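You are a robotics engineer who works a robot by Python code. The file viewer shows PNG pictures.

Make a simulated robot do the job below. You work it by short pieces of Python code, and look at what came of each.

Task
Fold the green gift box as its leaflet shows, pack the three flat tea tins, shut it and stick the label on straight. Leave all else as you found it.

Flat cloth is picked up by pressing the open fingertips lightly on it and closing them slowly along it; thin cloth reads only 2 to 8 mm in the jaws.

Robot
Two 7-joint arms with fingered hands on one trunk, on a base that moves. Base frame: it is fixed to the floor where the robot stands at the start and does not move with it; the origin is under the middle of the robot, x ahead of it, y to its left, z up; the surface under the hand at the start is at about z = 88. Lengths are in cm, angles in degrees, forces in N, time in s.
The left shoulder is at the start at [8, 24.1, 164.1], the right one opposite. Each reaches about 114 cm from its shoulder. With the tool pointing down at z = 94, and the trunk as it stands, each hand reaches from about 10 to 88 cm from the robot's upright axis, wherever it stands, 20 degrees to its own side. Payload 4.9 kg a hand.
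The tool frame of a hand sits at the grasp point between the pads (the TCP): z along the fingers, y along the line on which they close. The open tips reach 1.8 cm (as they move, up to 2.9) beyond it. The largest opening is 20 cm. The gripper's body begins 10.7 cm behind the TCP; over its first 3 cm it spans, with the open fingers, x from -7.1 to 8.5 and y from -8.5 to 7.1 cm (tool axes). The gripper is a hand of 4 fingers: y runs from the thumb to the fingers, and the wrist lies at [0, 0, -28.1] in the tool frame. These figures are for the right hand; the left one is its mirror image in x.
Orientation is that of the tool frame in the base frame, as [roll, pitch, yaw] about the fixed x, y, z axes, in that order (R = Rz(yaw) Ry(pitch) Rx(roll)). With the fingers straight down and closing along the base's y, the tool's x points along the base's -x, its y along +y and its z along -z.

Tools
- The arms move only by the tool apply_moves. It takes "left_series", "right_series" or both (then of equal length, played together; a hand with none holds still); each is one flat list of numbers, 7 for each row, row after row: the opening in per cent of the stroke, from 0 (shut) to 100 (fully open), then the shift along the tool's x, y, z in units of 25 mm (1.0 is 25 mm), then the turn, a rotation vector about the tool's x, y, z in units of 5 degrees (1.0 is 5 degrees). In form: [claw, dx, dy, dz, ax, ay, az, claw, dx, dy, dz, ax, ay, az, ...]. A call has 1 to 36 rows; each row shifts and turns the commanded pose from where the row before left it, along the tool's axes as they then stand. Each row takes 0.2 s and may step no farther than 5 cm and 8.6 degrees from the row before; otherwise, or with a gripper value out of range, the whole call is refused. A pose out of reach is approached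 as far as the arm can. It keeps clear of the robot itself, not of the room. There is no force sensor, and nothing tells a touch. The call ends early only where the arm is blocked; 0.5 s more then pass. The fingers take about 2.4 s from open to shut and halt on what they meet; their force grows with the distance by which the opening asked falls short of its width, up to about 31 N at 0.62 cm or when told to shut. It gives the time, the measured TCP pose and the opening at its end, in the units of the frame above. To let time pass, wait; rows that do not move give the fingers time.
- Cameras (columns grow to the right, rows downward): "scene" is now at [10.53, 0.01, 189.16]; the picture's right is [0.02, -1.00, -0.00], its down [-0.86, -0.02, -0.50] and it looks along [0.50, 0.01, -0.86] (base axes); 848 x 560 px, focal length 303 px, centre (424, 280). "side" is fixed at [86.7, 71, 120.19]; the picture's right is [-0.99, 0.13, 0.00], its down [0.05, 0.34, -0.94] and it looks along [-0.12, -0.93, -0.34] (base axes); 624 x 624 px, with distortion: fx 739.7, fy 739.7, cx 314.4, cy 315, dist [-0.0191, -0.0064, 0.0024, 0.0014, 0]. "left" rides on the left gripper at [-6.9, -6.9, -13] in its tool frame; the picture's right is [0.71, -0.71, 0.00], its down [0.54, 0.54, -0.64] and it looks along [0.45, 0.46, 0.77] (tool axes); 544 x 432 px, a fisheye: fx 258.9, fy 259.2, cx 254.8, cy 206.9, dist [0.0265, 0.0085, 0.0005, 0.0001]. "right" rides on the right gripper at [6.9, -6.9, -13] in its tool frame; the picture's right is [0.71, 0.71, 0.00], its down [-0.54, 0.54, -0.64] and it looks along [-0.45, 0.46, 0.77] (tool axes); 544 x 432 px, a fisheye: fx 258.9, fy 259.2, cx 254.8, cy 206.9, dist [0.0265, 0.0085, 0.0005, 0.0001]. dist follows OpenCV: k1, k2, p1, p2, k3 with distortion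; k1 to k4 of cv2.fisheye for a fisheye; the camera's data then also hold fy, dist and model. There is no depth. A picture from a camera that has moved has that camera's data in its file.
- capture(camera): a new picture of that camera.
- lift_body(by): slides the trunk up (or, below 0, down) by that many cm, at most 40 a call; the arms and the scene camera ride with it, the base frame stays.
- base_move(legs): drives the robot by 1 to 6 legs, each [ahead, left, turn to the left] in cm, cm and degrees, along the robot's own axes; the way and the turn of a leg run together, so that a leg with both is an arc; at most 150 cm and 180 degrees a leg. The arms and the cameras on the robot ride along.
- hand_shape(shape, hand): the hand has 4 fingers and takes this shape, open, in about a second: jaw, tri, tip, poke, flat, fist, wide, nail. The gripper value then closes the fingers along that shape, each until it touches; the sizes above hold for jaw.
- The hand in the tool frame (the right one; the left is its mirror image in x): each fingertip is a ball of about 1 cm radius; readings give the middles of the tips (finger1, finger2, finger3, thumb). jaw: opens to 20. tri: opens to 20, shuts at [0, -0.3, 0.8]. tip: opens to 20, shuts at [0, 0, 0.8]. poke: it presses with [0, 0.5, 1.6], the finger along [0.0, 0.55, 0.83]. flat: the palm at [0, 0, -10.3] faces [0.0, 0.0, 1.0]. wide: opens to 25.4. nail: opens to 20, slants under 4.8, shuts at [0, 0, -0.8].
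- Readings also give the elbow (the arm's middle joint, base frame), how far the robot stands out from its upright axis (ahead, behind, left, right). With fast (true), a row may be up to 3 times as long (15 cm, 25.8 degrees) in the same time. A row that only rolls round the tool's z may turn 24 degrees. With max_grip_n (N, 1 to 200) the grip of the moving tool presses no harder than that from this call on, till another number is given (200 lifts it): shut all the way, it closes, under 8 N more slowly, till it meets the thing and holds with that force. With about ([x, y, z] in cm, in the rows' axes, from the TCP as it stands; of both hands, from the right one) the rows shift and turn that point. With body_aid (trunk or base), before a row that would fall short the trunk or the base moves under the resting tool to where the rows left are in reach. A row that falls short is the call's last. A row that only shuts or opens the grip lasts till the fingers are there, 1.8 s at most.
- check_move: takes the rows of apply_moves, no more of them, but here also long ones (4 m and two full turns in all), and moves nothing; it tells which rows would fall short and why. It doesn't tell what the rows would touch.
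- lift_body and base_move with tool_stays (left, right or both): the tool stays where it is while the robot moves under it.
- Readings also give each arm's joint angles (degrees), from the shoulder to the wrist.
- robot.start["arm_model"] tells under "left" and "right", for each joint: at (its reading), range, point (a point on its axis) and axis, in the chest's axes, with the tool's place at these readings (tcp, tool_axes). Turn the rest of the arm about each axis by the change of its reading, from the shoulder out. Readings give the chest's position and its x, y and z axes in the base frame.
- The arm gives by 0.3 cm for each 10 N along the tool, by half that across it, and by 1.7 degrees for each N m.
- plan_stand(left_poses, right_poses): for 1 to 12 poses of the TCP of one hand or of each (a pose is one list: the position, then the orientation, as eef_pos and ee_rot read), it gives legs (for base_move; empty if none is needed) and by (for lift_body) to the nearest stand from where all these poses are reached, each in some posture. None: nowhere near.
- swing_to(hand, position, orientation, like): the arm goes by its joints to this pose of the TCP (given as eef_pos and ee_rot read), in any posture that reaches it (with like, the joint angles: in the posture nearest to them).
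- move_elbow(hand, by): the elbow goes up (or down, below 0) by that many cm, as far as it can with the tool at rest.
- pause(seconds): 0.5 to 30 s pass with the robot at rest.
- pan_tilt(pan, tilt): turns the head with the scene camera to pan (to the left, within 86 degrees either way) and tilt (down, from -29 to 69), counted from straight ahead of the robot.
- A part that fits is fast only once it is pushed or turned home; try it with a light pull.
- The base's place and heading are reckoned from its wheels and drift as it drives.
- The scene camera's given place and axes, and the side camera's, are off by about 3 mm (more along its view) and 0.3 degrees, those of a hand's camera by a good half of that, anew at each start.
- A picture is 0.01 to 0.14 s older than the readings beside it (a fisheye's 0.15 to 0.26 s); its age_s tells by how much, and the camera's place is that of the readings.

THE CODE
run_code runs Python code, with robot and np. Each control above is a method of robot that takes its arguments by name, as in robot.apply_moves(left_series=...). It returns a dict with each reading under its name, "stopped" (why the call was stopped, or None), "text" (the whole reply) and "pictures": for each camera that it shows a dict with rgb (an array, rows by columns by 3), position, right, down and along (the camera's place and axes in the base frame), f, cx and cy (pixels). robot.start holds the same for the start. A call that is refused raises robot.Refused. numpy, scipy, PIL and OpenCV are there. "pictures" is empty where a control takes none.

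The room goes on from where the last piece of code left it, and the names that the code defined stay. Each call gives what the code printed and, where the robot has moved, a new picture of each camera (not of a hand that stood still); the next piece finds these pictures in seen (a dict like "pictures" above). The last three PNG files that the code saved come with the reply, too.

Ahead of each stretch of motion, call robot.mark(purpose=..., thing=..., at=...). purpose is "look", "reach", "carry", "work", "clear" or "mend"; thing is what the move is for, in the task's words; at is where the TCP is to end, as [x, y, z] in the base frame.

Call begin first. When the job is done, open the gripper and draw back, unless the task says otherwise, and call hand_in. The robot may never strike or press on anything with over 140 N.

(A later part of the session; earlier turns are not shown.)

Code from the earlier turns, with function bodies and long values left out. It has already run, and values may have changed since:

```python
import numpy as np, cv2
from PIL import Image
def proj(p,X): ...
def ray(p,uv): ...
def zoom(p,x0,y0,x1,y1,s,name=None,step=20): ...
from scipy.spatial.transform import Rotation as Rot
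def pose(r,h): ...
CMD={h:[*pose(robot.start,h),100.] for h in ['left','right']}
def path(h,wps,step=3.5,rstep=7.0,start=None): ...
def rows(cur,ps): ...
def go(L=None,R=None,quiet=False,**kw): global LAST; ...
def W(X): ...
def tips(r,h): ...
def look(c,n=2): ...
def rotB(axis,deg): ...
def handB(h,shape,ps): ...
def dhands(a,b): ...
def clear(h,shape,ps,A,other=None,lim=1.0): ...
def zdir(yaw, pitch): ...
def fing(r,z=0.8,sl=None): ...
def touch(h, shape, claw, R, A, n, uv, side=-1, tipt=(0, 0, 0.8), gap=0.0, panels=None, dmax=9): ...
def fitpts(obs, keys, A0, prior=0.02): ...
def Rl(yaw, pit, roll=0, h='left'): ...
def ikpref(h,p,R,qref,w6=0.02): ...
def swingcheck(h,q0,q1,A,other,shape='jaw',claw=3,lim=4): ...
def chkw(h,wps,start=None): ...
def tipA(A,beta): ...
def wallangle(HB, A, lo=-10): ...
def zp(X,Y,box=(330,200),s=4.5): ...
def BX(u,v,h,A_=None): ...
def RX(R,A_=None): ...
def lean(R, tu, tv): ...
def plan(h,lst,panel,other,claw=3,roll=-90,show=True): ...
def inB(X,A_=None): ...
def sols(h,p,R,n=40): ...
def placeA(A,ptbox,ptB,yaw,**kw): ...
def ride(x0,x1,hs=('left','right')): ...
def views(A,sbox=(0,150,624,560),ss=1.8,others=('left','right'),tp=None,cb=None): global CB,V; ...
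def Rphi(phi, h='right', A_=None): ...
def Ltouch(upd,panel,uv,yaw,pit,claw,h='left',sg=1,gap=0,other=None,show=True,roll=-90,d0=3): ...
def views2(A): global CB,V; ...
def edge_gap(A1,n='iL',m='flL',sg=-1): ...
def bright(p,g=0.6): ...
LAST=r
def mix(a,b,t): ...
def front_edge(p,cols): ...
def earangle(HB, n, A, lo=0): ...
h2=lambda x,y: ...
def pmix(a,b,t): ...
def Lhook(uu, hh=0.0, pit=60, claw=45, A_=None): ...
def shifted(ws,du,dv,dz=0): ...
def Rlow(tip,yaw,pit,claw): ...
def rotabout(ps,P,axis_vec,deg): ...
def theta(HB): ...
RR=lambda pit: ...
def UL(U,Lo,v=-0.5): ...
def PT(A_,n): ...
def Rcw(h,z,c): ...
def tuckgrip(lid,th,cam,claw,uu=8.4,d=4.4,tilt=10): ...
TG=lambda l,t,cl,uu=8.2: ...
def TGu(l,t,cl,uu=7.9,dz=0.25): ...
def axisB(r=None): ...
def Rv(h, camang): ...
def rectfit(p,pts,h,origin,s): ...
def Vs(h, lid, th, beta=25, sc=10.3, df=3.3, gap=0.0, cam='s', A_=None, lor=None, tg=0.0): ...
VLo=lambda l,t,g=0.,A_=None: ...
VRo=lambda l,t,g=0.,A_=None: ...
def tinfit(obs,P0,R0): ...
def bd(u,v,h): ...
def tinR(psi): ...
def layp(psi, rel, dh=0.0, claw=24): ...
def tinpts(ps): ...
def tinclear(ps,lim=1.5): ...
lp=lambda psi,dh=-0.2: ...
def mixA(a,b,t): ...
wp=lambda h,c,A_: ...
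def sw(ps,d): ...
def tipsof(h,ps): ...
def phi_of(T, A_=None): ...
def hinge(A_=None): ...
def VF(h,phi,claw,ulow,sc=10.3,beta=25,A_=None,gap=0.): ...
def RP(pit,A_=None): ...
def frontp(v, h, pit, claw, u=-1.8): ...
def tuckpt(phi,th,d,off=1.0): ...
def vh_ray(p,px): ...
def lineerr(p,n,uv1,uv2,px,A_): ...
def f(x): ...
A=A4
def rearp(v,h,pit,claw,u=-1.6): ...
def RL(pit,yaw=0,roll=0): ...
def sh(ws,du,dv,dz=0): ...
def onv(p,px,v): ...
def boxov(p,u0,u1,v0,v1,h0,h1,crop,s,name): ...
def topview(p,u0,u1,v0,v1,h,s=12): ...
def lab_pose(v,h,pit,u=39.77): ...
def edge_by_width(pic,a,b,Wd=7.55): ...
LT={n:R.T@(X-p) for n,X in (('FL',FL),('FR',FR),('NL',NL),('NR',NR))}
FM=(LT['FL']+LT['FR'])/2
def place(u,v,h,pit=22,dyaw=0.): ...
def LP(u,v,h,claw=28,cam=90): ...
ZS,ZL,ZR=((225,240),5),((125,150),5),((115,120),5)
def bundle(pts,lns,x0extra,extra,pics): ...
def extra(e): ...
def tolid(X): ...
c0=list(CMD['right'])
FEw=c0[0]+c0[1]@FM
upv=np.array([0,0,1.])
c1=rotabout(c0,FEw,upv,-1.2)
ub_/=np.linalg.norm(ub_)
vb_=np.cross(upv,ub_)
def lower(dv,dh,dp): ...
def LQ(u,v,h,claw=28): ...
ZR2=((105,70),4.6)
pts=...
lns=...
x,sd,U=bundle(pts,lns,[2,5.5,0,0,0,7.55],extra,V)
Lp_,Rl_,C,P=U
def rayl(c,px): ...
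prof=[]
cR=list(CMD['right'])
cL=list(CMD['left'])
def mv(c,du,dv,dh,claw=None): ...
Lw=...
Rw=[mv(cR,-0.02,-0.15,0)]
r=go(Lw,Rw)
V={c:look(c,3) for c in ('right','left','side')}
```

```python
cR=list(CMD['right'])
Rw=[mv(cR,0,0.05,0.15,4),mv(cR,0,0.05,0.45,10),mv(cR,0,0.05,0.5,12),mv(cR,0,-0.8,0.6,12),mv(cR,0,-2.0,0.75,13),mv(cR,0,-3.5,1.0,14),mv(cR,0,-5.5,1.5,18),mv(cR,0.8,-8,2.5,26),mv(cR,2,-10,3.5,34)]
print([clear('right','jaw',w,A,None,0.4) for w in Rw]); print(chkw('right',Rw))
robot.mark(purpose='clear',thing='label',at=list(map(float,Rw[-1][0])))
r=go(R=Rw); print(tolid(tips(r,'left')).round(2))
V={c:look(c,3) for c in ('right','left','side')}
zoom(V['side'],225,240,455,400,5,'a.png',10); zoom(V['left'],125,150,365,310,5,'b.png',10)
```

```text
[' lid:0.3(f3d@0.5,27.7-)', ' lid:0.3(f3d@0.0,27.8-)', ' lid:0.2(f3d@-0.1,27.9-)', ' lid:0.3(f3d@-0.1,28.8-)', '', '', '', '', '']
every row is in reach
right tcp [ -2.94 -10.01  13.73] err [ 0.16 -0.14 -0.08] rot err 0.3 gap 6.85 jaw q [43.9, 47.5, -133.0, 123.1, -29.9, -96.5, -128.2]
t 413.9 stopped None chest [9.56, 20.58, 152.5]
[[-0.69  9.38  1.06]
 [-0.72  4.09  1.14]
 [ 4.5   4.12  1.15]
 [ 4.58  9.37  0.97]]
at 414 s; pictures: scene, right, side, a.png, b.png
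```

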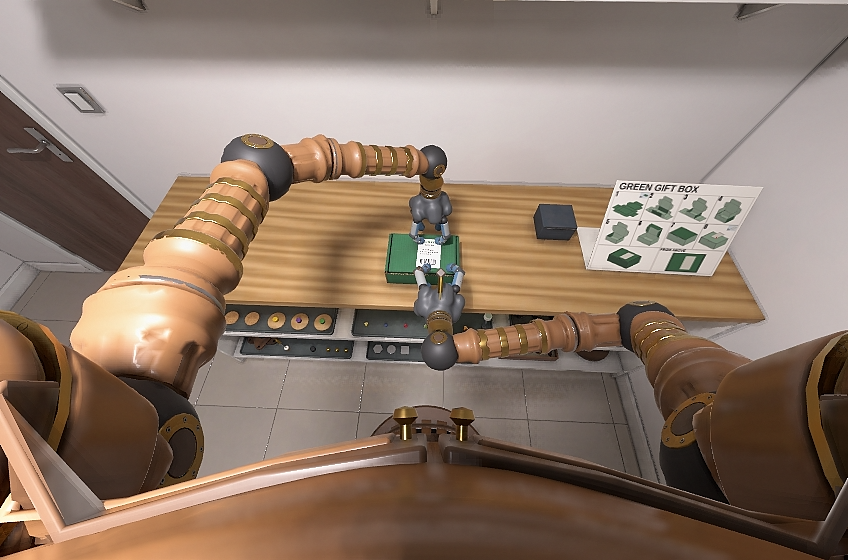

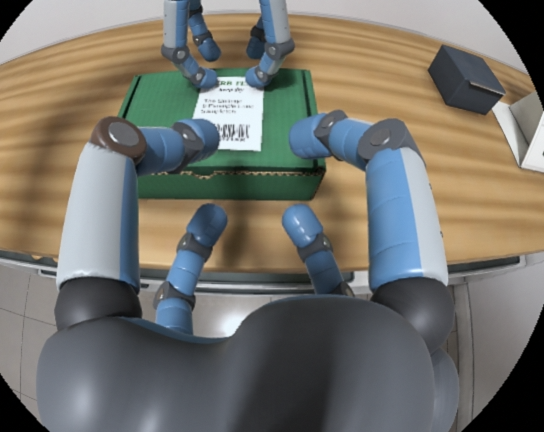

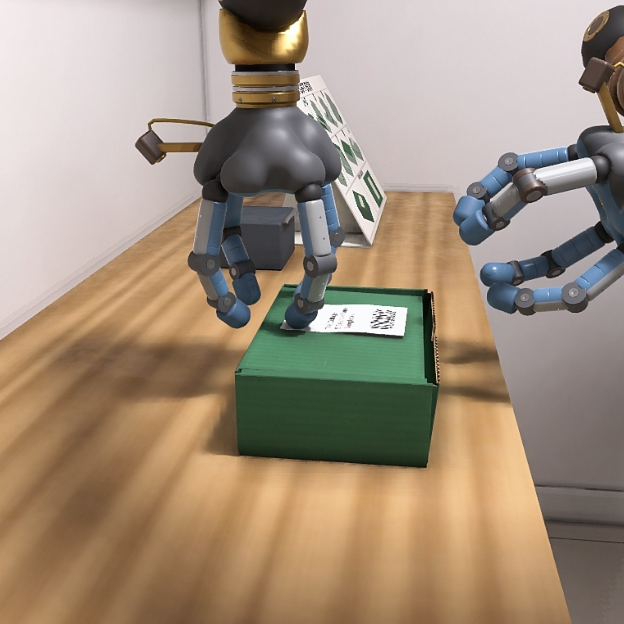

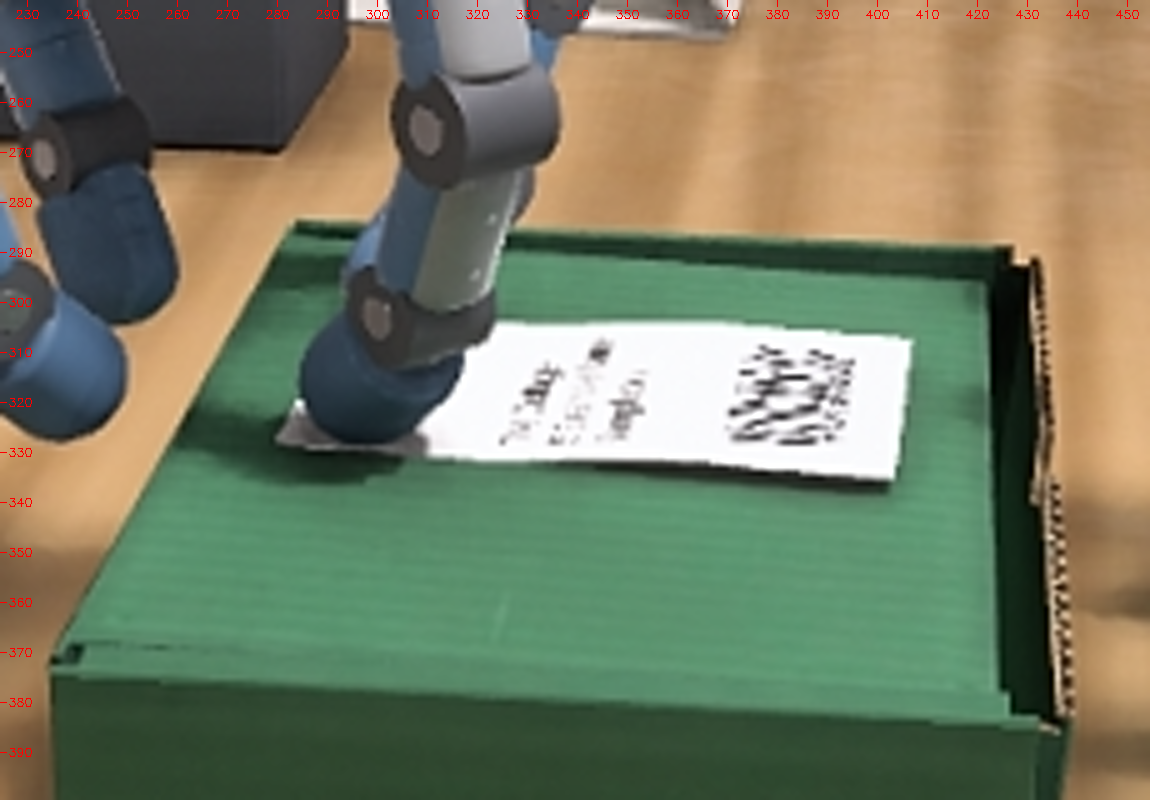

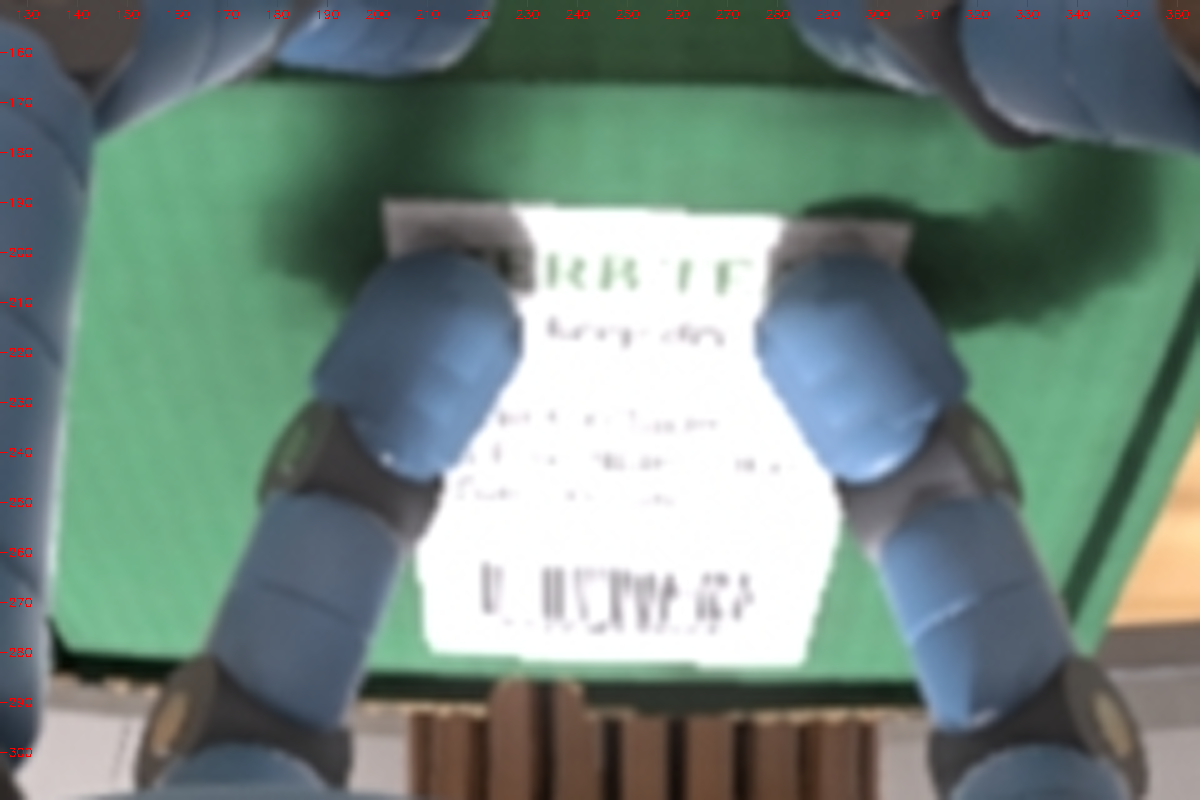

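```python
cams=['side','left']
pts=[('side','RL',zp(84,645,*ZS)),('side','RR',zp(292,238,*ZS)),('side','FR_',zp(987,283,*ZS)),('side','FL_',zp(1000,692,*ZS)),('side','FL',zp(276,438,*ZS)),('side','NL',zp(893,479,*ZS)),('side','NR',zp(912,340,*ZS)),
 ('left','FL_',zp(65,645,*ZL)),('left','FL',zp(382,199,*ZL)),('left','FR',zp(914,222,*ZL)),('left','NL',zp(428,648,*ZL)),('left','NR',zp(801,665,*ZL))]
lns=[('left','RL','RR',zp(650,84,*ZL)),('left','RL','RR',zp(250,85,*ZL)),('left','RR','FR_',zp(1180,315,*ZL)),('left','RR','FR_',zp(1070,600,*ZL)),('left','FL_','FR_',zp(400,672,*ZL)),('left','FL_','FR_',zp(860,683,*ZL))]
def extra2(e):
    u,v,yaw,w,l,h1,h2_=e; a=np.array([np.cos(np.radians(yaw)),np.sin(np.radians(yaw)),0]); b=np.array([-a[1],a[0],0]); c=np.array([u,v,0.])
    return {'FL':c-w/2*a+l/2*b+[0,0,h1],'FR':c+w/2*a+l/2*b+[0,0,h1],'NL':c-w/2*a-l/2*b+[0,0,h2_],'NR':c+w/2*a-l/2*b+[0,0,h2_]}
x,sd,U=bundle(pts,lns,[2,0,0,7.6,11.4,0.05,0.3],extra2,V); Lp_,Rl_,C,P=U
print('lid in A',x[:3].round(2),np.degrees(x[3:6]*0.01).round(2)); print('label u,v,yaw,w,l,hfar,hnear',x[-7:].round(2),sd[-7:].round(2))
print(tolid(tips(LAST,'left')).round(2))
zoom(V['right'],110,55,340,210,5,'a.png',10)
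```

```text
res px [-0.4 -0.8  0.3  1.2 -0.8 -0.9  0.   1.3  0.4 -0.1  0.2 -0.7  0.2  0.
  0.8  0.9 -0.4 -0.7  0.1  0.4  0.2 -0.3 -0.2 -0.5 -0.3  0.5  0.6 -1.1
 -0.6 -0.2]
lid in A [-0.2  -0.03  0.01] [ 0.87 -0.03 -1.85]
label u,v,yaw,w,l,hfar,hnear [ 1.92 -0.12 -2.26  7.61 11.47  0.25  0.35] [0.06 0.03 0.29 0.05 0.05 0.05 0.04]
[[-0.59  9.44  0.95]
 [-0.48  4.15  1.07]
 [ 4.73  4.31  1.07]
 [ 4.69  9.56  0.85]]
at 414 s; pictures: a.png
```

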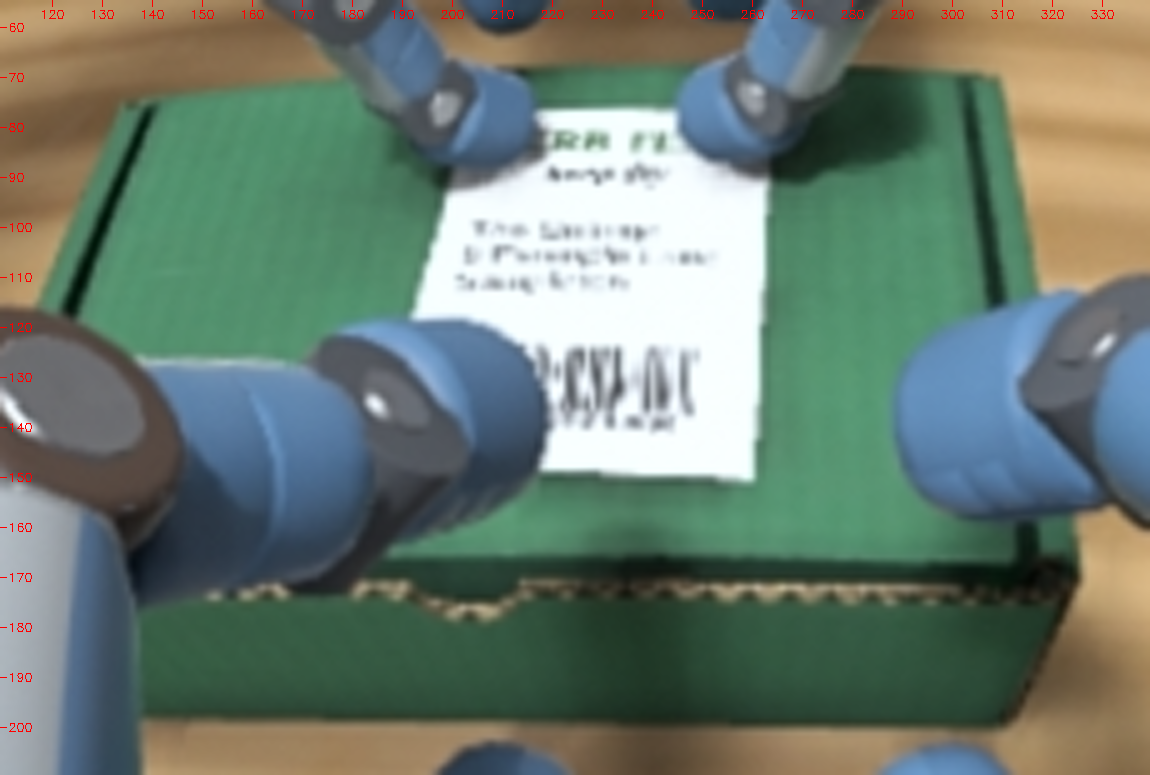

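```python
print(LAST['left_fingertips'])
cL=list(CMD['left'])
Lw=[mv(cL,0,0,0.5),mv(cL,0,0,1.2),mv(cL,-0.05,-1.5,2.2),mv(cL,-0.15,-4.5,2.8),mv(cL,-0.25,-7.2,2.6),mv(cL,-0.3,-8.4,2.3)]
print([round(dhands(handB('left','jaw',w),handB('right','jaw',CMD['right']))[0],1) for w in Lw])
Rw=path('right',[(*mv(CMD['right'],2.5,-4.5,2.0,45),dict(n=6))])
print([round(dhands(handB('left','jaw',w),handB('right','jaw',b))[0],1) for w,b in zip(Lw,Rw)])
print(robot.check_move(left_series=rows(CMD['left'],Lw),right_series=rows(CMD['right'],Rw))['text'].split('\n')[0])
```

```text
[[-3.71, -0.04, 0.77], [0.03, 3.7, 0.78], [3.68, -0.03, 0.77], [0.01, -3.78, 0.86]]
[np.float64(11.6), np.float64(11.5), np.float64(9.9), np.float64(6.9), np.float64(4.2), np.float64(3.1)]
[np.float64(12.2), np.float64(12.9), np.float64(12.3), np.float64(10.1), np.float64(8.2), np.float64(7.4)]
every row is in reach
at 414 s; pictures: scene, side
```

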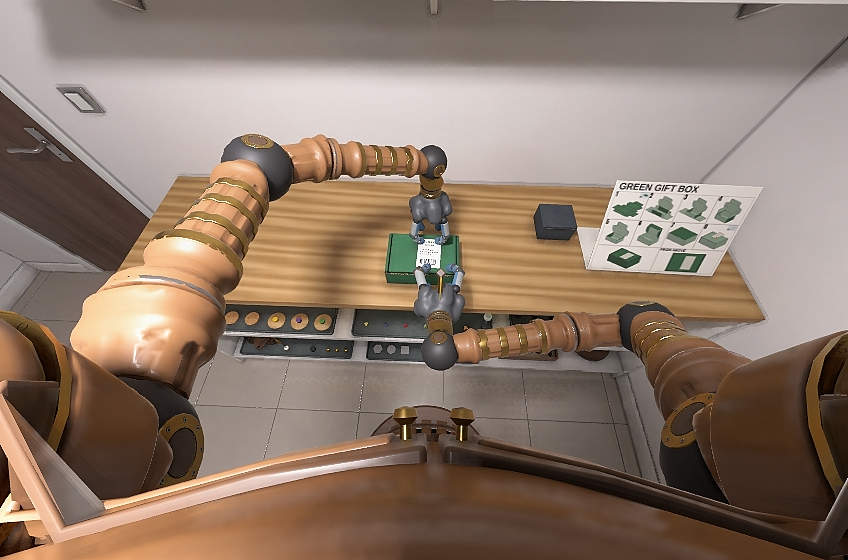

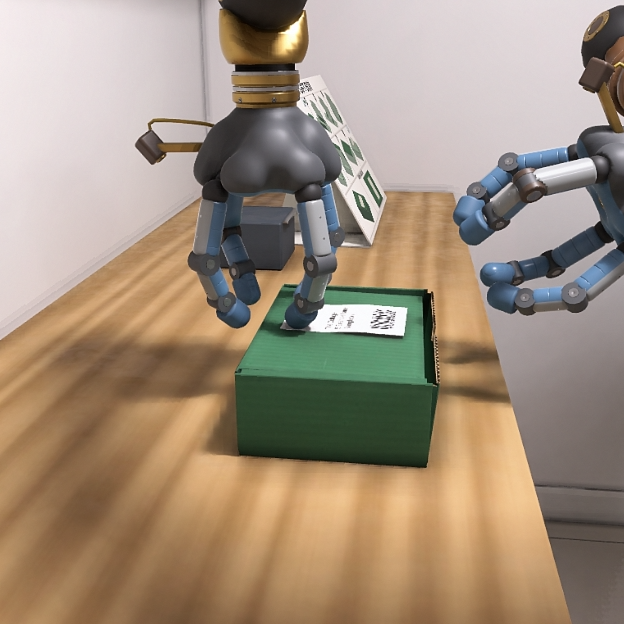

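```python
robot.mark(purpose='reach',thing='label',at=list(map(float,Lw[-1][0])))
r=go(Lw,Rw)
V={c:look(c,4) for c in ('right','left','side','scene')}
zoom(V['side'],225,240,455,400,5,'a.png',10); zoom(V['left'],110,50,390,290,4,'b.png',10); zoom(V['right'],110,30,340,180,5,'c.png',10)
```

```text
left tcp [-5.92  2.3  11.01] err [ 0.02  0.01 -0.04] rot err 0.2 gap 5.7 jaw q [18.2, 82.7, -114.6, 88.0, -97.5, 65.6, 28.3]
right tcp [ -0.52 -14.47  15.66] err [-0.06 -0.17 -0.15] rot err 0.2 gap 8.98 jaw q [46.7, 49.1, -139.4, 130.3, -33.0, -102.3, -127.7]
t 416.3 stopped None chest [9.7, 20.52, 152.52]
at 416 s; pictures: scene, right, left, side, a.png, b.png, c.png
```

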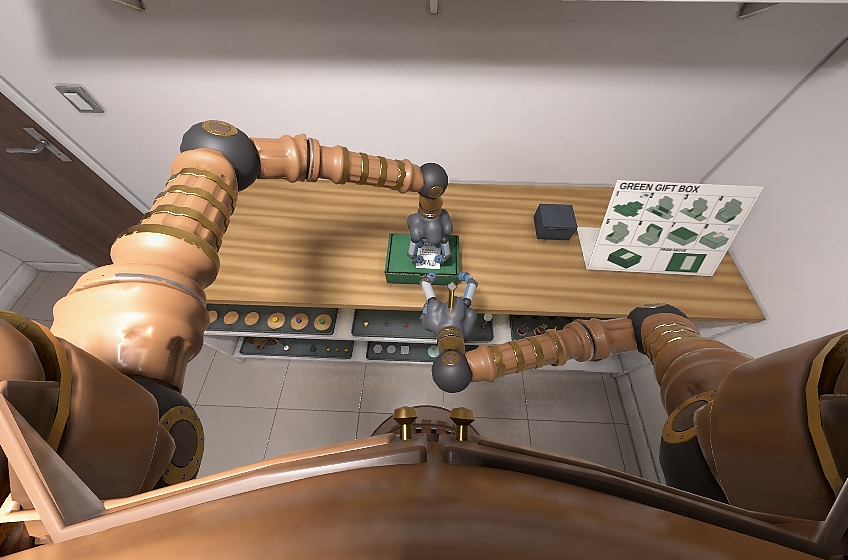

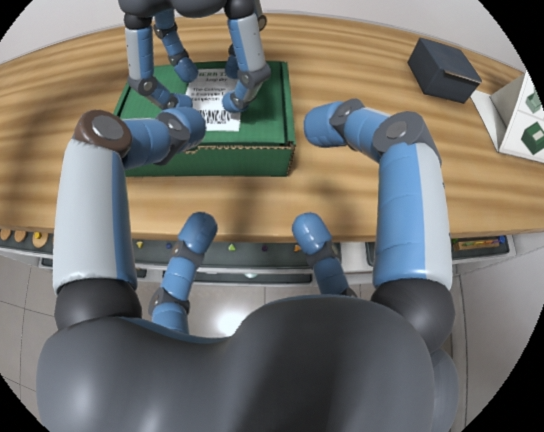

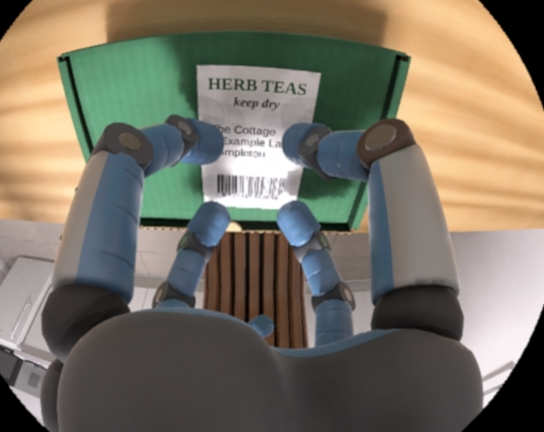

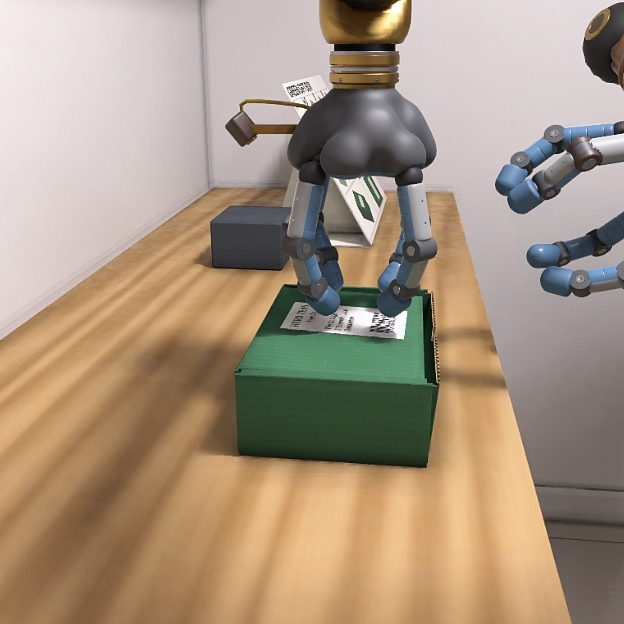

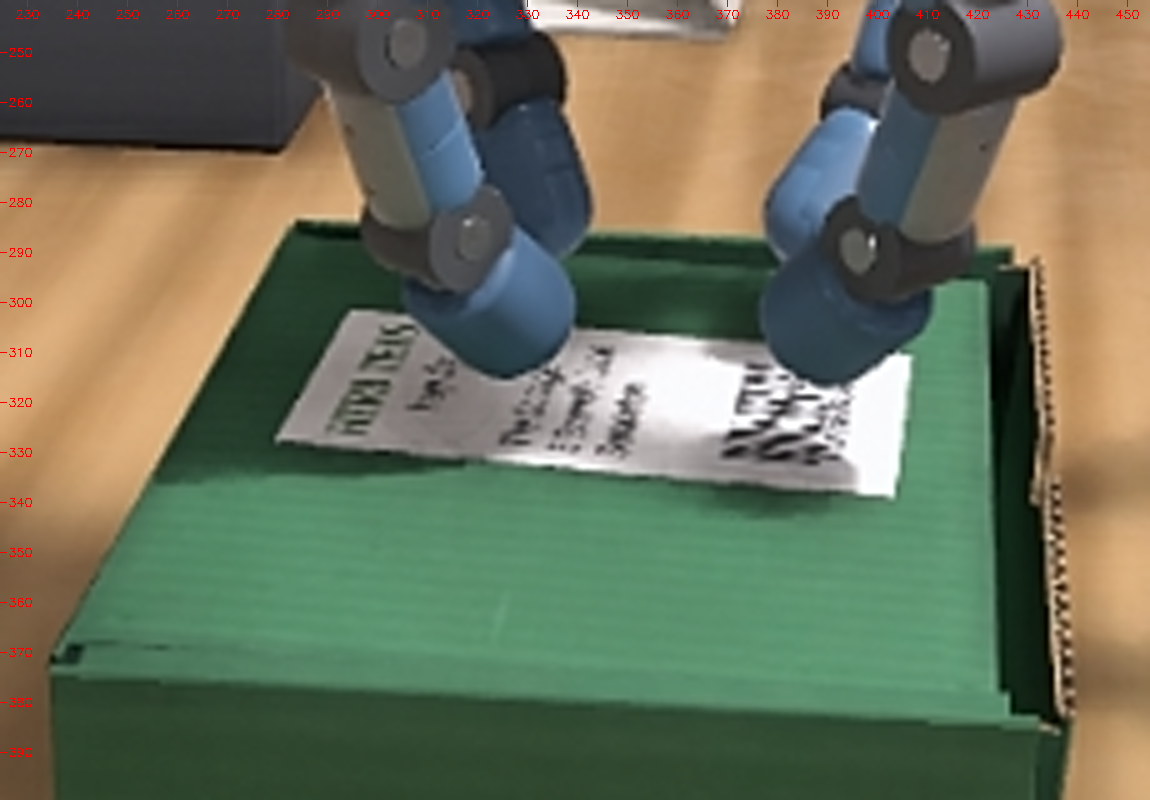

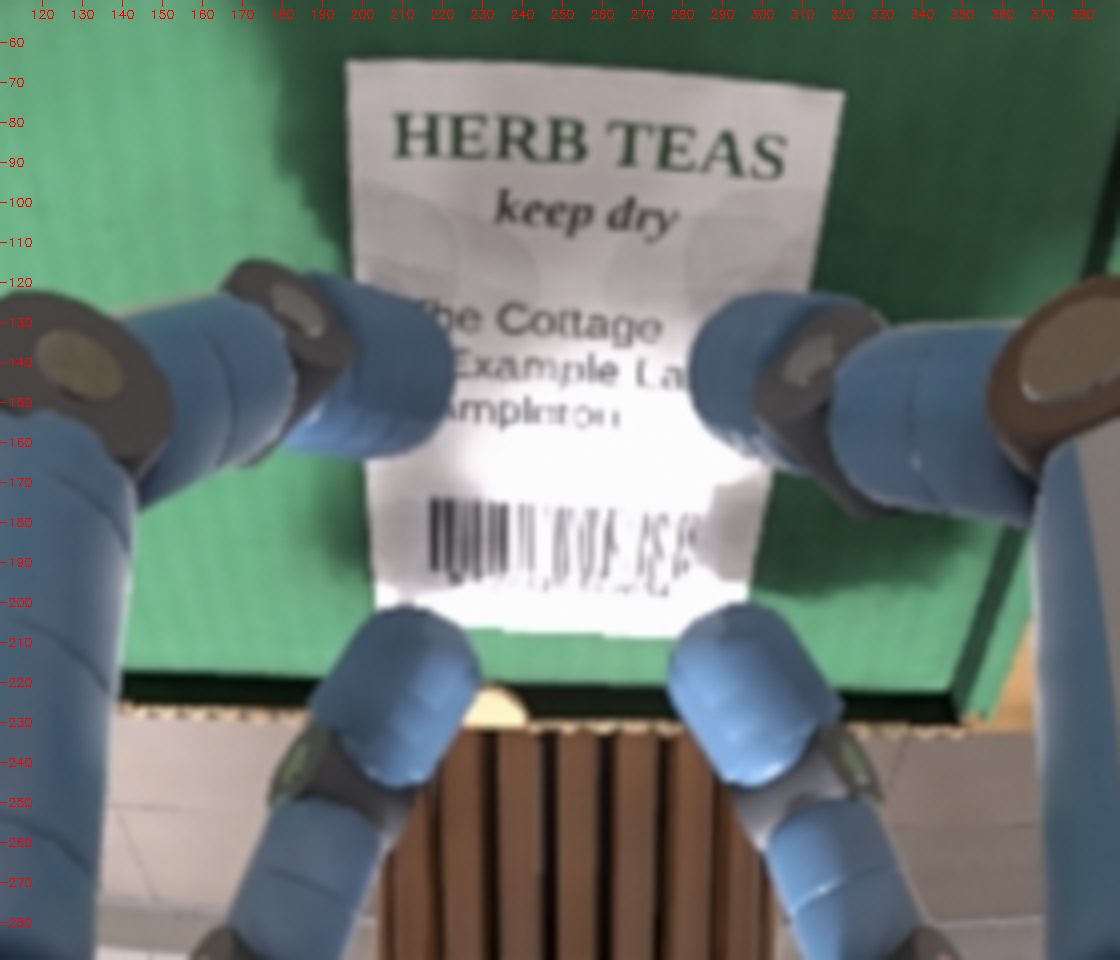

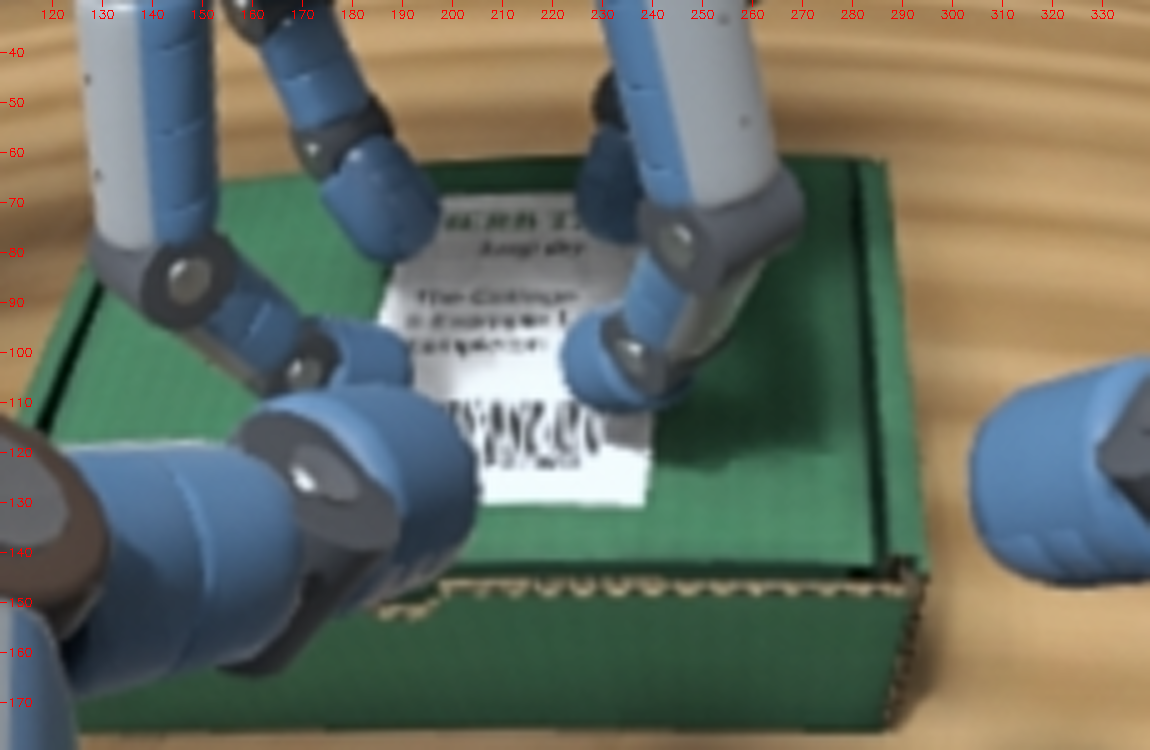

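```python
def lidview(p,s=40,u0=-13,u1=13,v0=-9.5,v1=9.5,z=0.):
    uu,vv=np.meshgrid(np.arange(u0,u1,1/s)+.5/s,np.arange(v1,v0,-1/s)-.5/s)
    Q=np.c_[uu.ravel(),vv.ravel(),np.full(uu.size,z)]@Rl_.T+Lp_+[0,-0.05,7.55]
    X=BX(0,0,0)+Q[:,:1]*bd(1,0,0)+Q[:,1:2]*bd(0,1,0)+Q[:,2:]*bd(0,0,1)
    q=proj(p,X).reshape(*uu.shape,2).astype(np.float32); return np.ascontiguousarray(cv2.remap(p['rgb'],q[...,0],q[...,1],cv2.INTER_CUBIC))
im=lidview(V['left']); Image.fromarray(im).save('a.png')
def edgefit(im,s,u0,v1,horiz,pos,rng,half=0.5,ch=None):
    g=im.astype(float); g=g[...,0]+g[...,2] if ch is None else g@np.array(ch); out=[]
    for t in np.concatenate([np.arange(a,b,0.1) for a,b in rng]):
        if horiz: c=int((t-u0)*s); a,b=int((v1-pos-half)*s),int((v1-pos+half)*s); pr=g[a:b,c-2:c+3].mean(1)
        else: r_=int((v1-t)*s); a,b=int((pos-half-u0)*s),int((pos+half-u0)*s); pr=g[r_-2:r_+3,a:b].mean(0)
        d=np.abs(np.gradient(cv2.GaussianBlur(pr[:,None],(1,7),1.5)[:,0])); i=d.argmax(); lo,hi=max(0,i-4),min(len(d),i+5); k=(d[lo:hi]*np.arange(lo,hi)).sum()/d[lo:hi].sum()+a+.5
        out.append((t,v1-k/s if horiz else u0+k/s))
    o=np.array(out); m,c=np.polyfit(o[:,0],o[:,1],1); return np.degrees(np.arctan(m))*(1 if horiz else -1),m*o[:,0].mean()+c,np.std(o[:,1]-m*o[:,0]-c)
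E_=lambda *a,**k:np.round(edgefit(im,40,-13,9.5,*a,**k),2)
print('lid rear',E_(True,7.5,[(-9,-3)]),E_(True,7.5,[(-9,10)]),'lid front',E_(True,-7.35,[(-8,-4),(8,10)],0.35,ch=(0,1,0)))
print('label far',E_(True,5.6,[(-1.2,5.4)]),'left',E_(False,-1.9,[(2,5.2),(-5,-2.8)]),'right',E_(False,5.75,[(2,5.2),(-5,-3)]))
```

```text
lid rear [-1.41  7.74  0.05] [-0.37  7.71  0.04] lid front [-0.4  -7.19  0.02]
label far [-2.26  5.59  0.01] left [-2.22 -1.88  0.01] right [-2.35  5.78  0.09]
at 416 s; pictures: a.png
```

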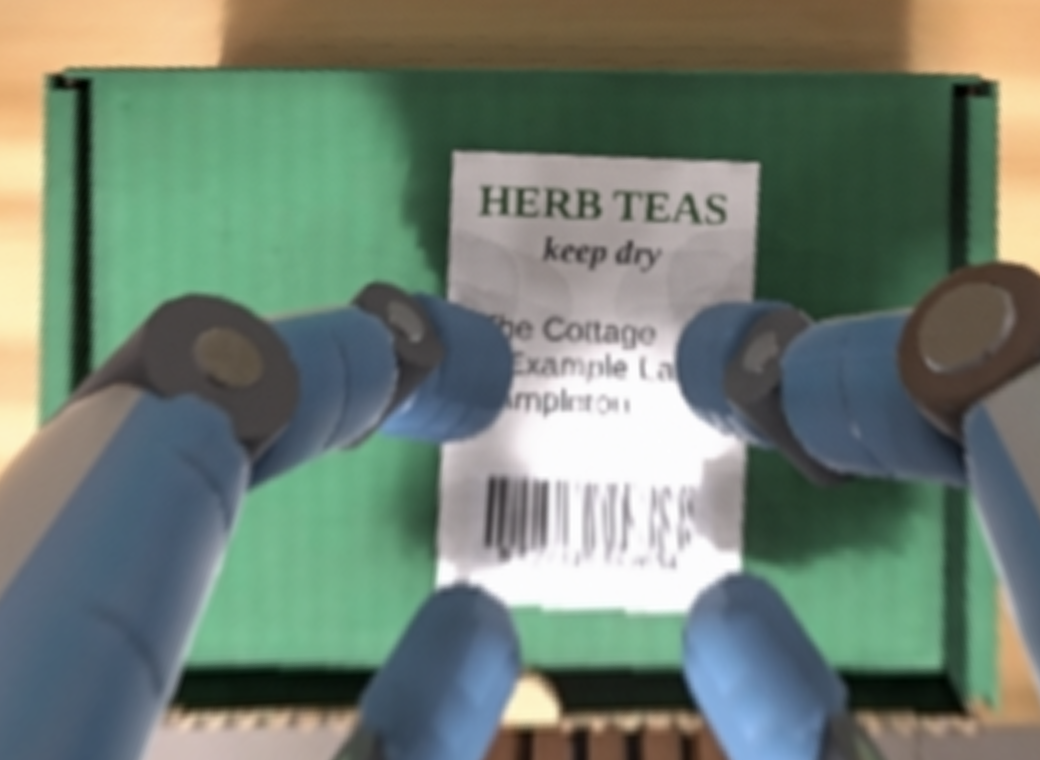

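```python
T=tolid(tips(LAST,'left')); print(T.round(2))
cL=list(CMD['left']); drop=T[:,2].mean()-1.03
w1=mv(cL,0,0,-drop+0.5); w2=mv(cL,0,0,-drop-0.18)
Cl=BX(*(np.array([1.95,-0.07,0])@Rl_.T+Lp_+[0,-0.05,7.55]))
Lw=[mv(cL,0,0,-drop*0.45),w1,w2,w2,rotabout(w2,Cl,upv,1.2),rotabout(w2,Cl,upv,2.4)]
robot.mark(purpose='work',thing='label',at=list(map(float,w2[0])))
r=go(Lw); print(tolid(tips(r,'left')).round(2),r['left_fingertips'])
V={c:look(c,4) for c in ('left','side')}
im=lidview(V['left']); Image.fromarray(im).save('a.png'); zoom(V['side'],225,240,455,400,5,'b.png',10)
print('lid rear',E_(True,7.6,[(-9,10)]),'lid front',E_(True,-7.25,[(-8,-4),(8,10)],0.4,ch=(0,1,0)))
print('label far',E_(True,5.6,[(-1.2,5.4)]),'left',E_(False,-1.85,[(2.5,5.2)]),'right',E_(False,5.8,[(2.5,5.2)]))
```

```text
[[-0.54  1.02  2.68]
 [-0.5  -4.31  2.73]
 [ 4.88 -4.21  2.67]
 [ 4.73  1.14  2.57]]
left tcp [-5.9   2.31  9.45] err [-0.02  0.01  0.21] rot err 0.4 gap 5.7 jaw q [17.9, 81.4, -115.4, 86.9, -98.6, 64.5, 30.4]
t 417.8 stopped None chest [9.68, 20.51, 152.52]
[[-0.6   0.85  1.08]
 [-0.37 -4.43  1.16]
 [ 5.   -4.11  1.1 ]
 [ 4.64  1.23  1.01]] [[-3.66, -0.02, 0.83], [0.01, 3.78, 0.8], [3.82, -0.03, 0.83], [0.01, -3.78, 0.86]]
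lid rear [0.55 7.62 0.04] lid front [ 0.75 -7.39  0.1 ]
label far [-1.37  5.5   0.01] left [-1.36 -1.84  0.01] right [-0.33  5.9   0.06]
at 418 s; pictures: scene, left, side, a.png, b.png
```

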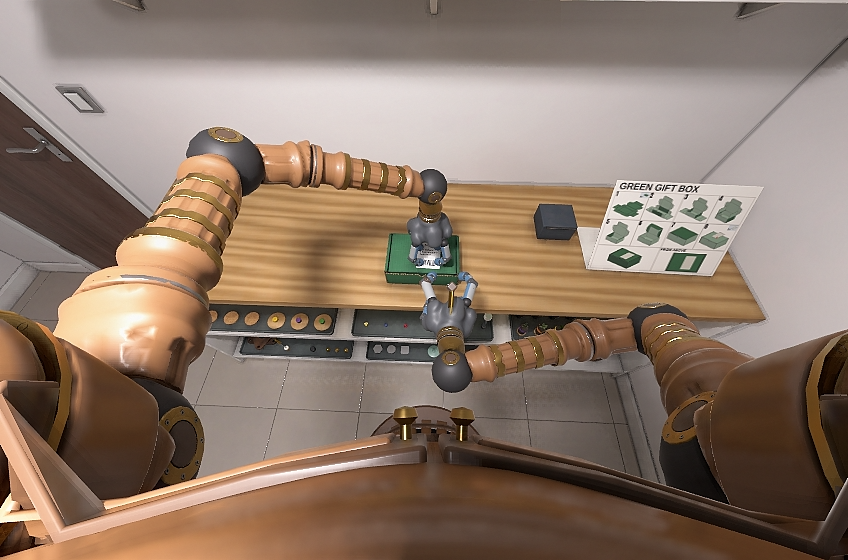

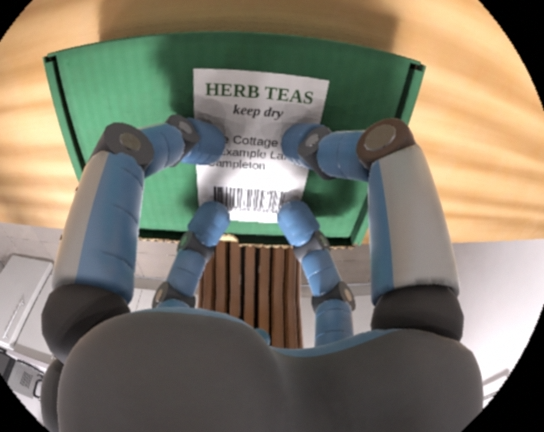

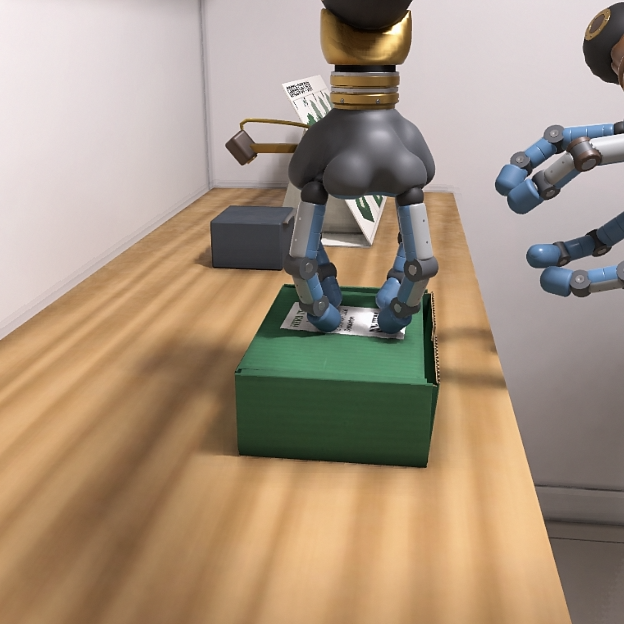

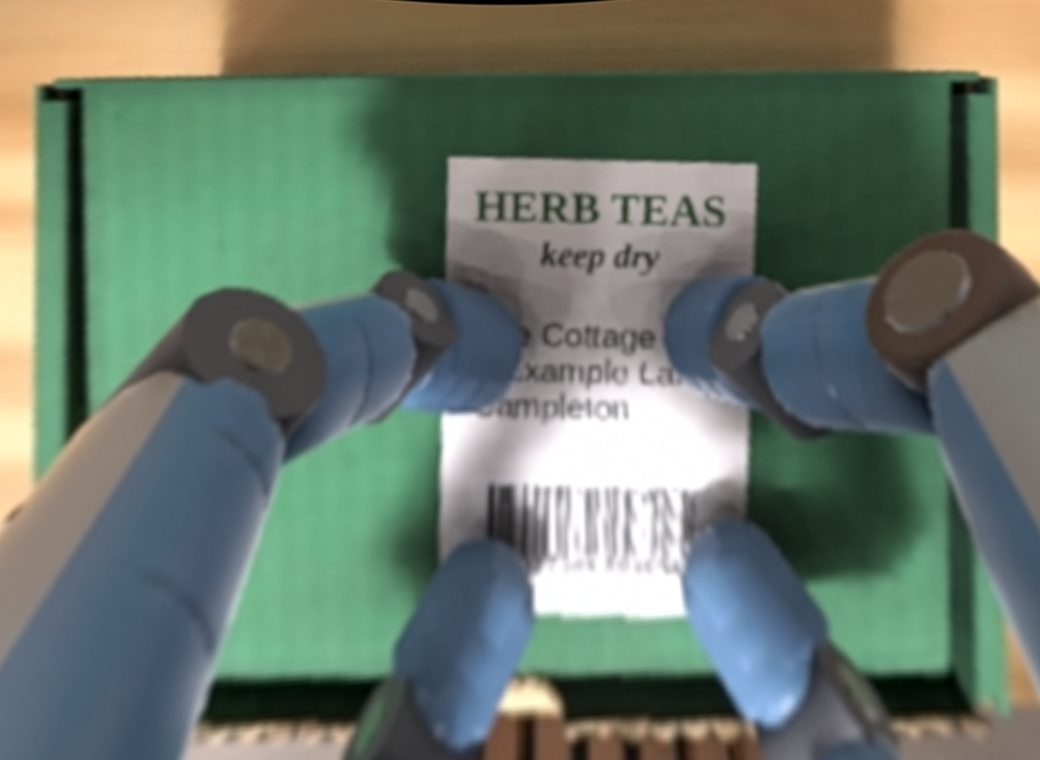

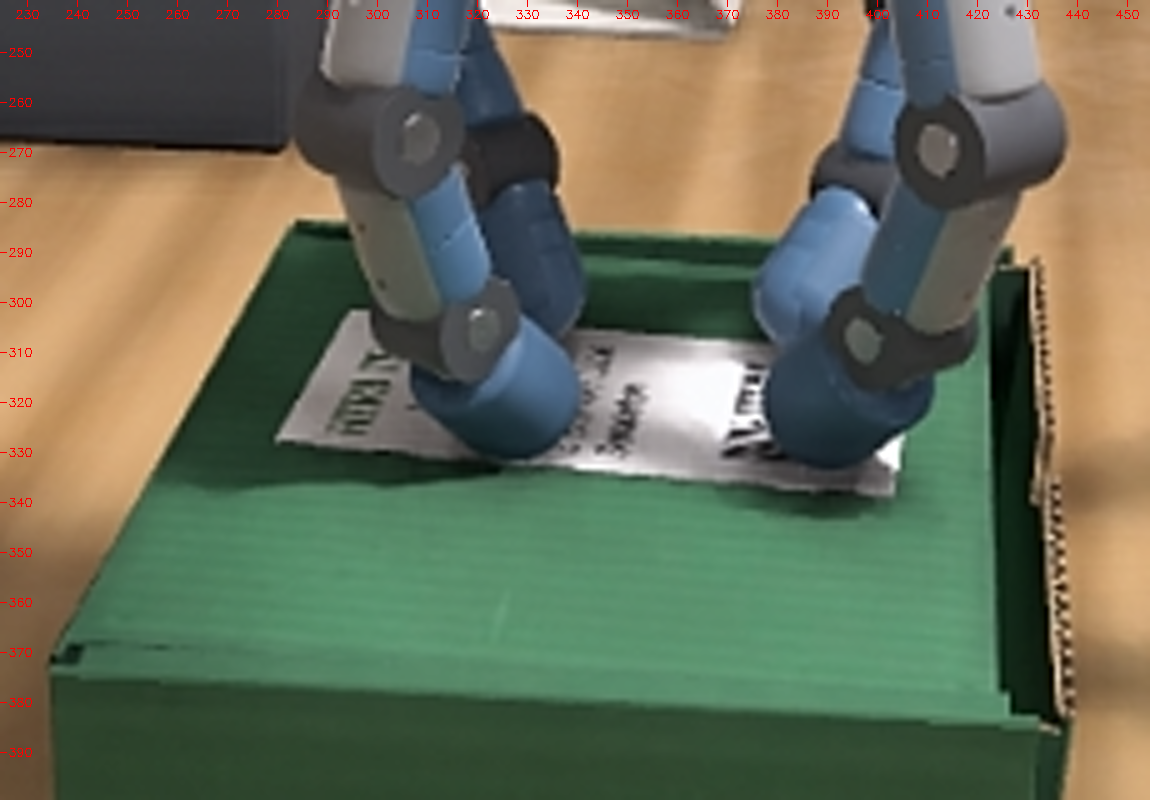

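```python
cL=list(CMD['left'])
Lw=[mv(cL,0,0,-0.3),mv(cL,0,0,-0.6),mv(cL,0,0,-0.6),mv(cL,0,0,-0.6),mv(cL,0,0,-0.6)]
robot.mark(purpose='work',thing='label',at=list(map(float,Lw[-1][0])))
r=go(Lw); print(tolid(tips(r,'left')).round(2),r['left_fingertips'])
V={c:look(c,3) for c in ('left','side')}
zoom(V['side'],225,240,455,480,4,'b.png',10)
```

```text
left tcp [-5.86  2.33  9.4 ] err [0.01 0.03 0.76] rot err 1.1 gap 5.64 jaw q [18.0, 81.4, -115.5, 87.2, -99.6, 63.9, 31.1]
t 419.3 stopped None chest [9.67, 20.62, 152.46]
[[-0.73  0.9   1.09]
 [-0.32 -4.41  1.06]
 [ 5.05 -4.07  1.03]
 [ 4.68  1.12  1.06]] [[-3.8, 0.06, 0.79], [0.01, 3.78, 0.8], [3.82, -0.03, 0.83], [0.11, -3.68, 0.82]]
at 419 s; pictures: scene, side, b.png
```

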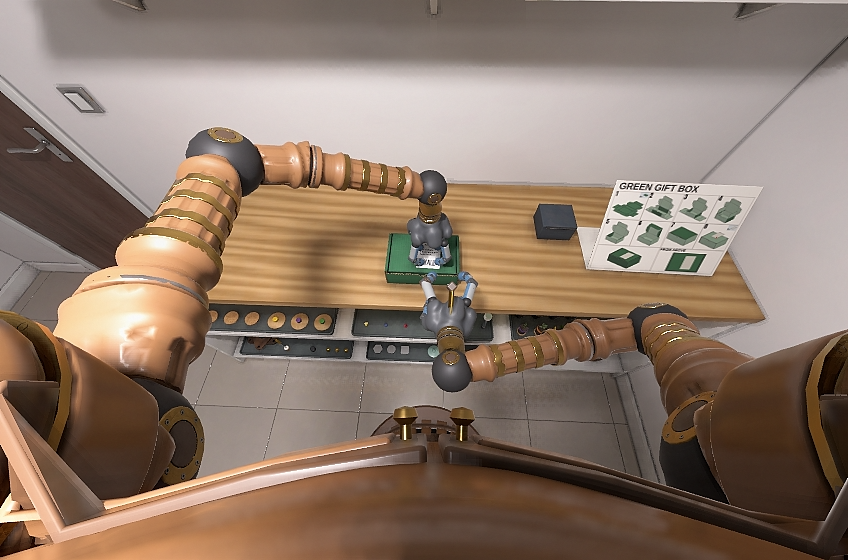

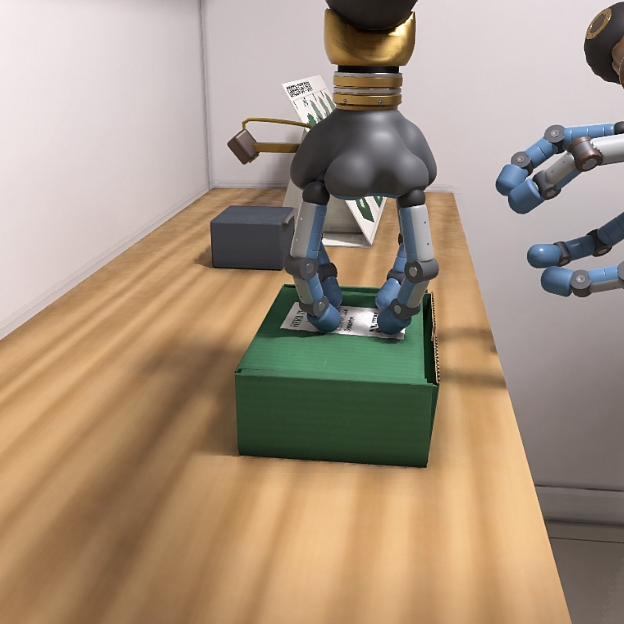

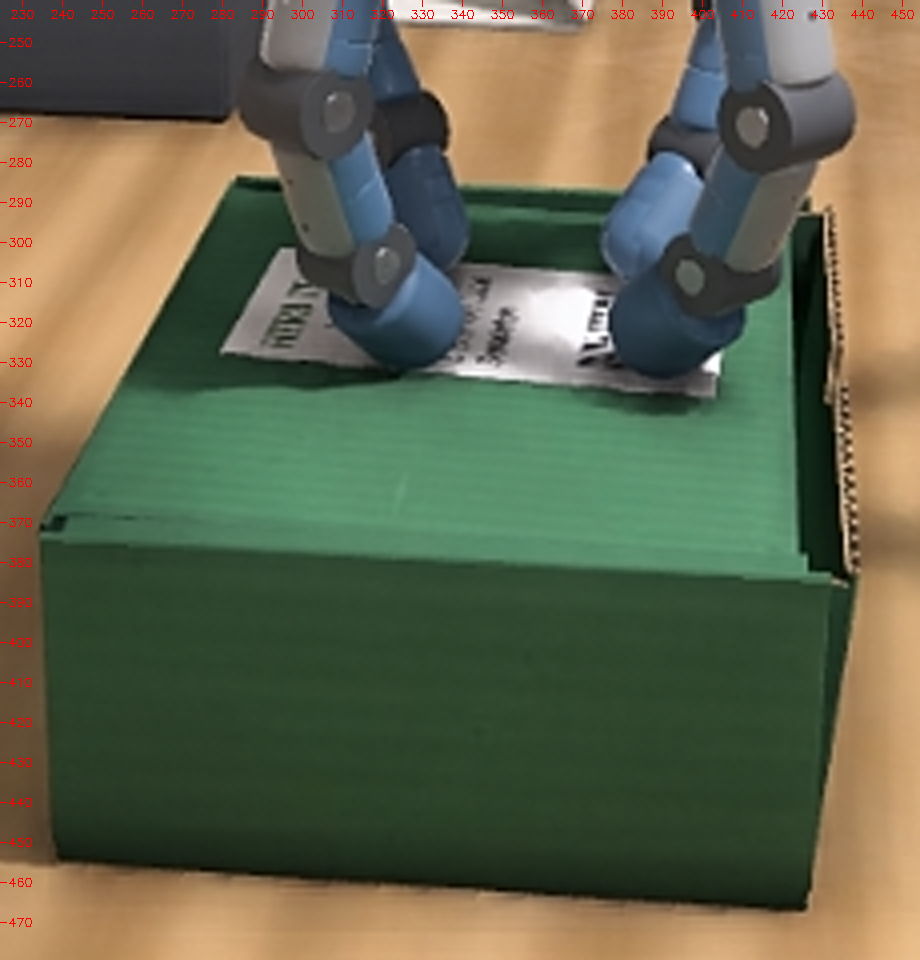

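```python
cL=list(CMD['left']); cR=list(CMD['right'])
Lw=path('left',[(*mv(cL,0,0,1.2),dict(n=2)),(*mv(cL,-0.5,0,4,34),dict(n=1)),(*mv(cL,-4,-1,8.5,55),dict(n=2)),(*mv(cL,-13,-4,13,85),dict(n=3)),(*mv(cL,-19,-6,14.5,100),dict(n=3))])
Rw=path('right',[(*mv(cR,14,-2,8,100),dict(n=len(Lw)))])
print([round(dhands(handB('left','jaw',a),handB('right','jaw',b))[0],1) for a,b in zip(Lw,Rw)])
c=robot.check_move(left_series=rows(CMD['left'],Lw),right_series=rows(CMD['right'],Rw))['text'].split('\n')[0]; print(c)
if c.startswith('every'):
    robot.mark(purpose='clear',thing='green gift box',at=list(map(float,Lw[-1][0])))
    r=go(Lw,Rw)
    V={c:look(c,6) for c in ('left','side','scene','right')}
    zoom(V['side'],200,240,480,490,4,'a.png',10); zoom(V['scene'],370,215,480,300,10,'b.png',10); zoom(V['scene'],500,165,790,300,4,'c.png',20)
```

```text
[np.float64(6.6), np.float64(6.7), np.float64(7.4), np.float64(6.7), np.float64(6.4), np.float64(7.7), np.float64(10.1), np.float64(13.1), np.float64(15.6), np.float64(18.3), np.float64(21.0)]
right hand would fall short: row 9, 10, 11 (row 9: joint 3, 4 at its end (1 is at the shoulder); short by 0.5 cm and 0.0 degrees; the last pose is in reach with the trunk moved by 5.0 cm; with body_aid the robot looks for a place from which the rows are in reach)
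at 419 s; pictures: scene, side
```

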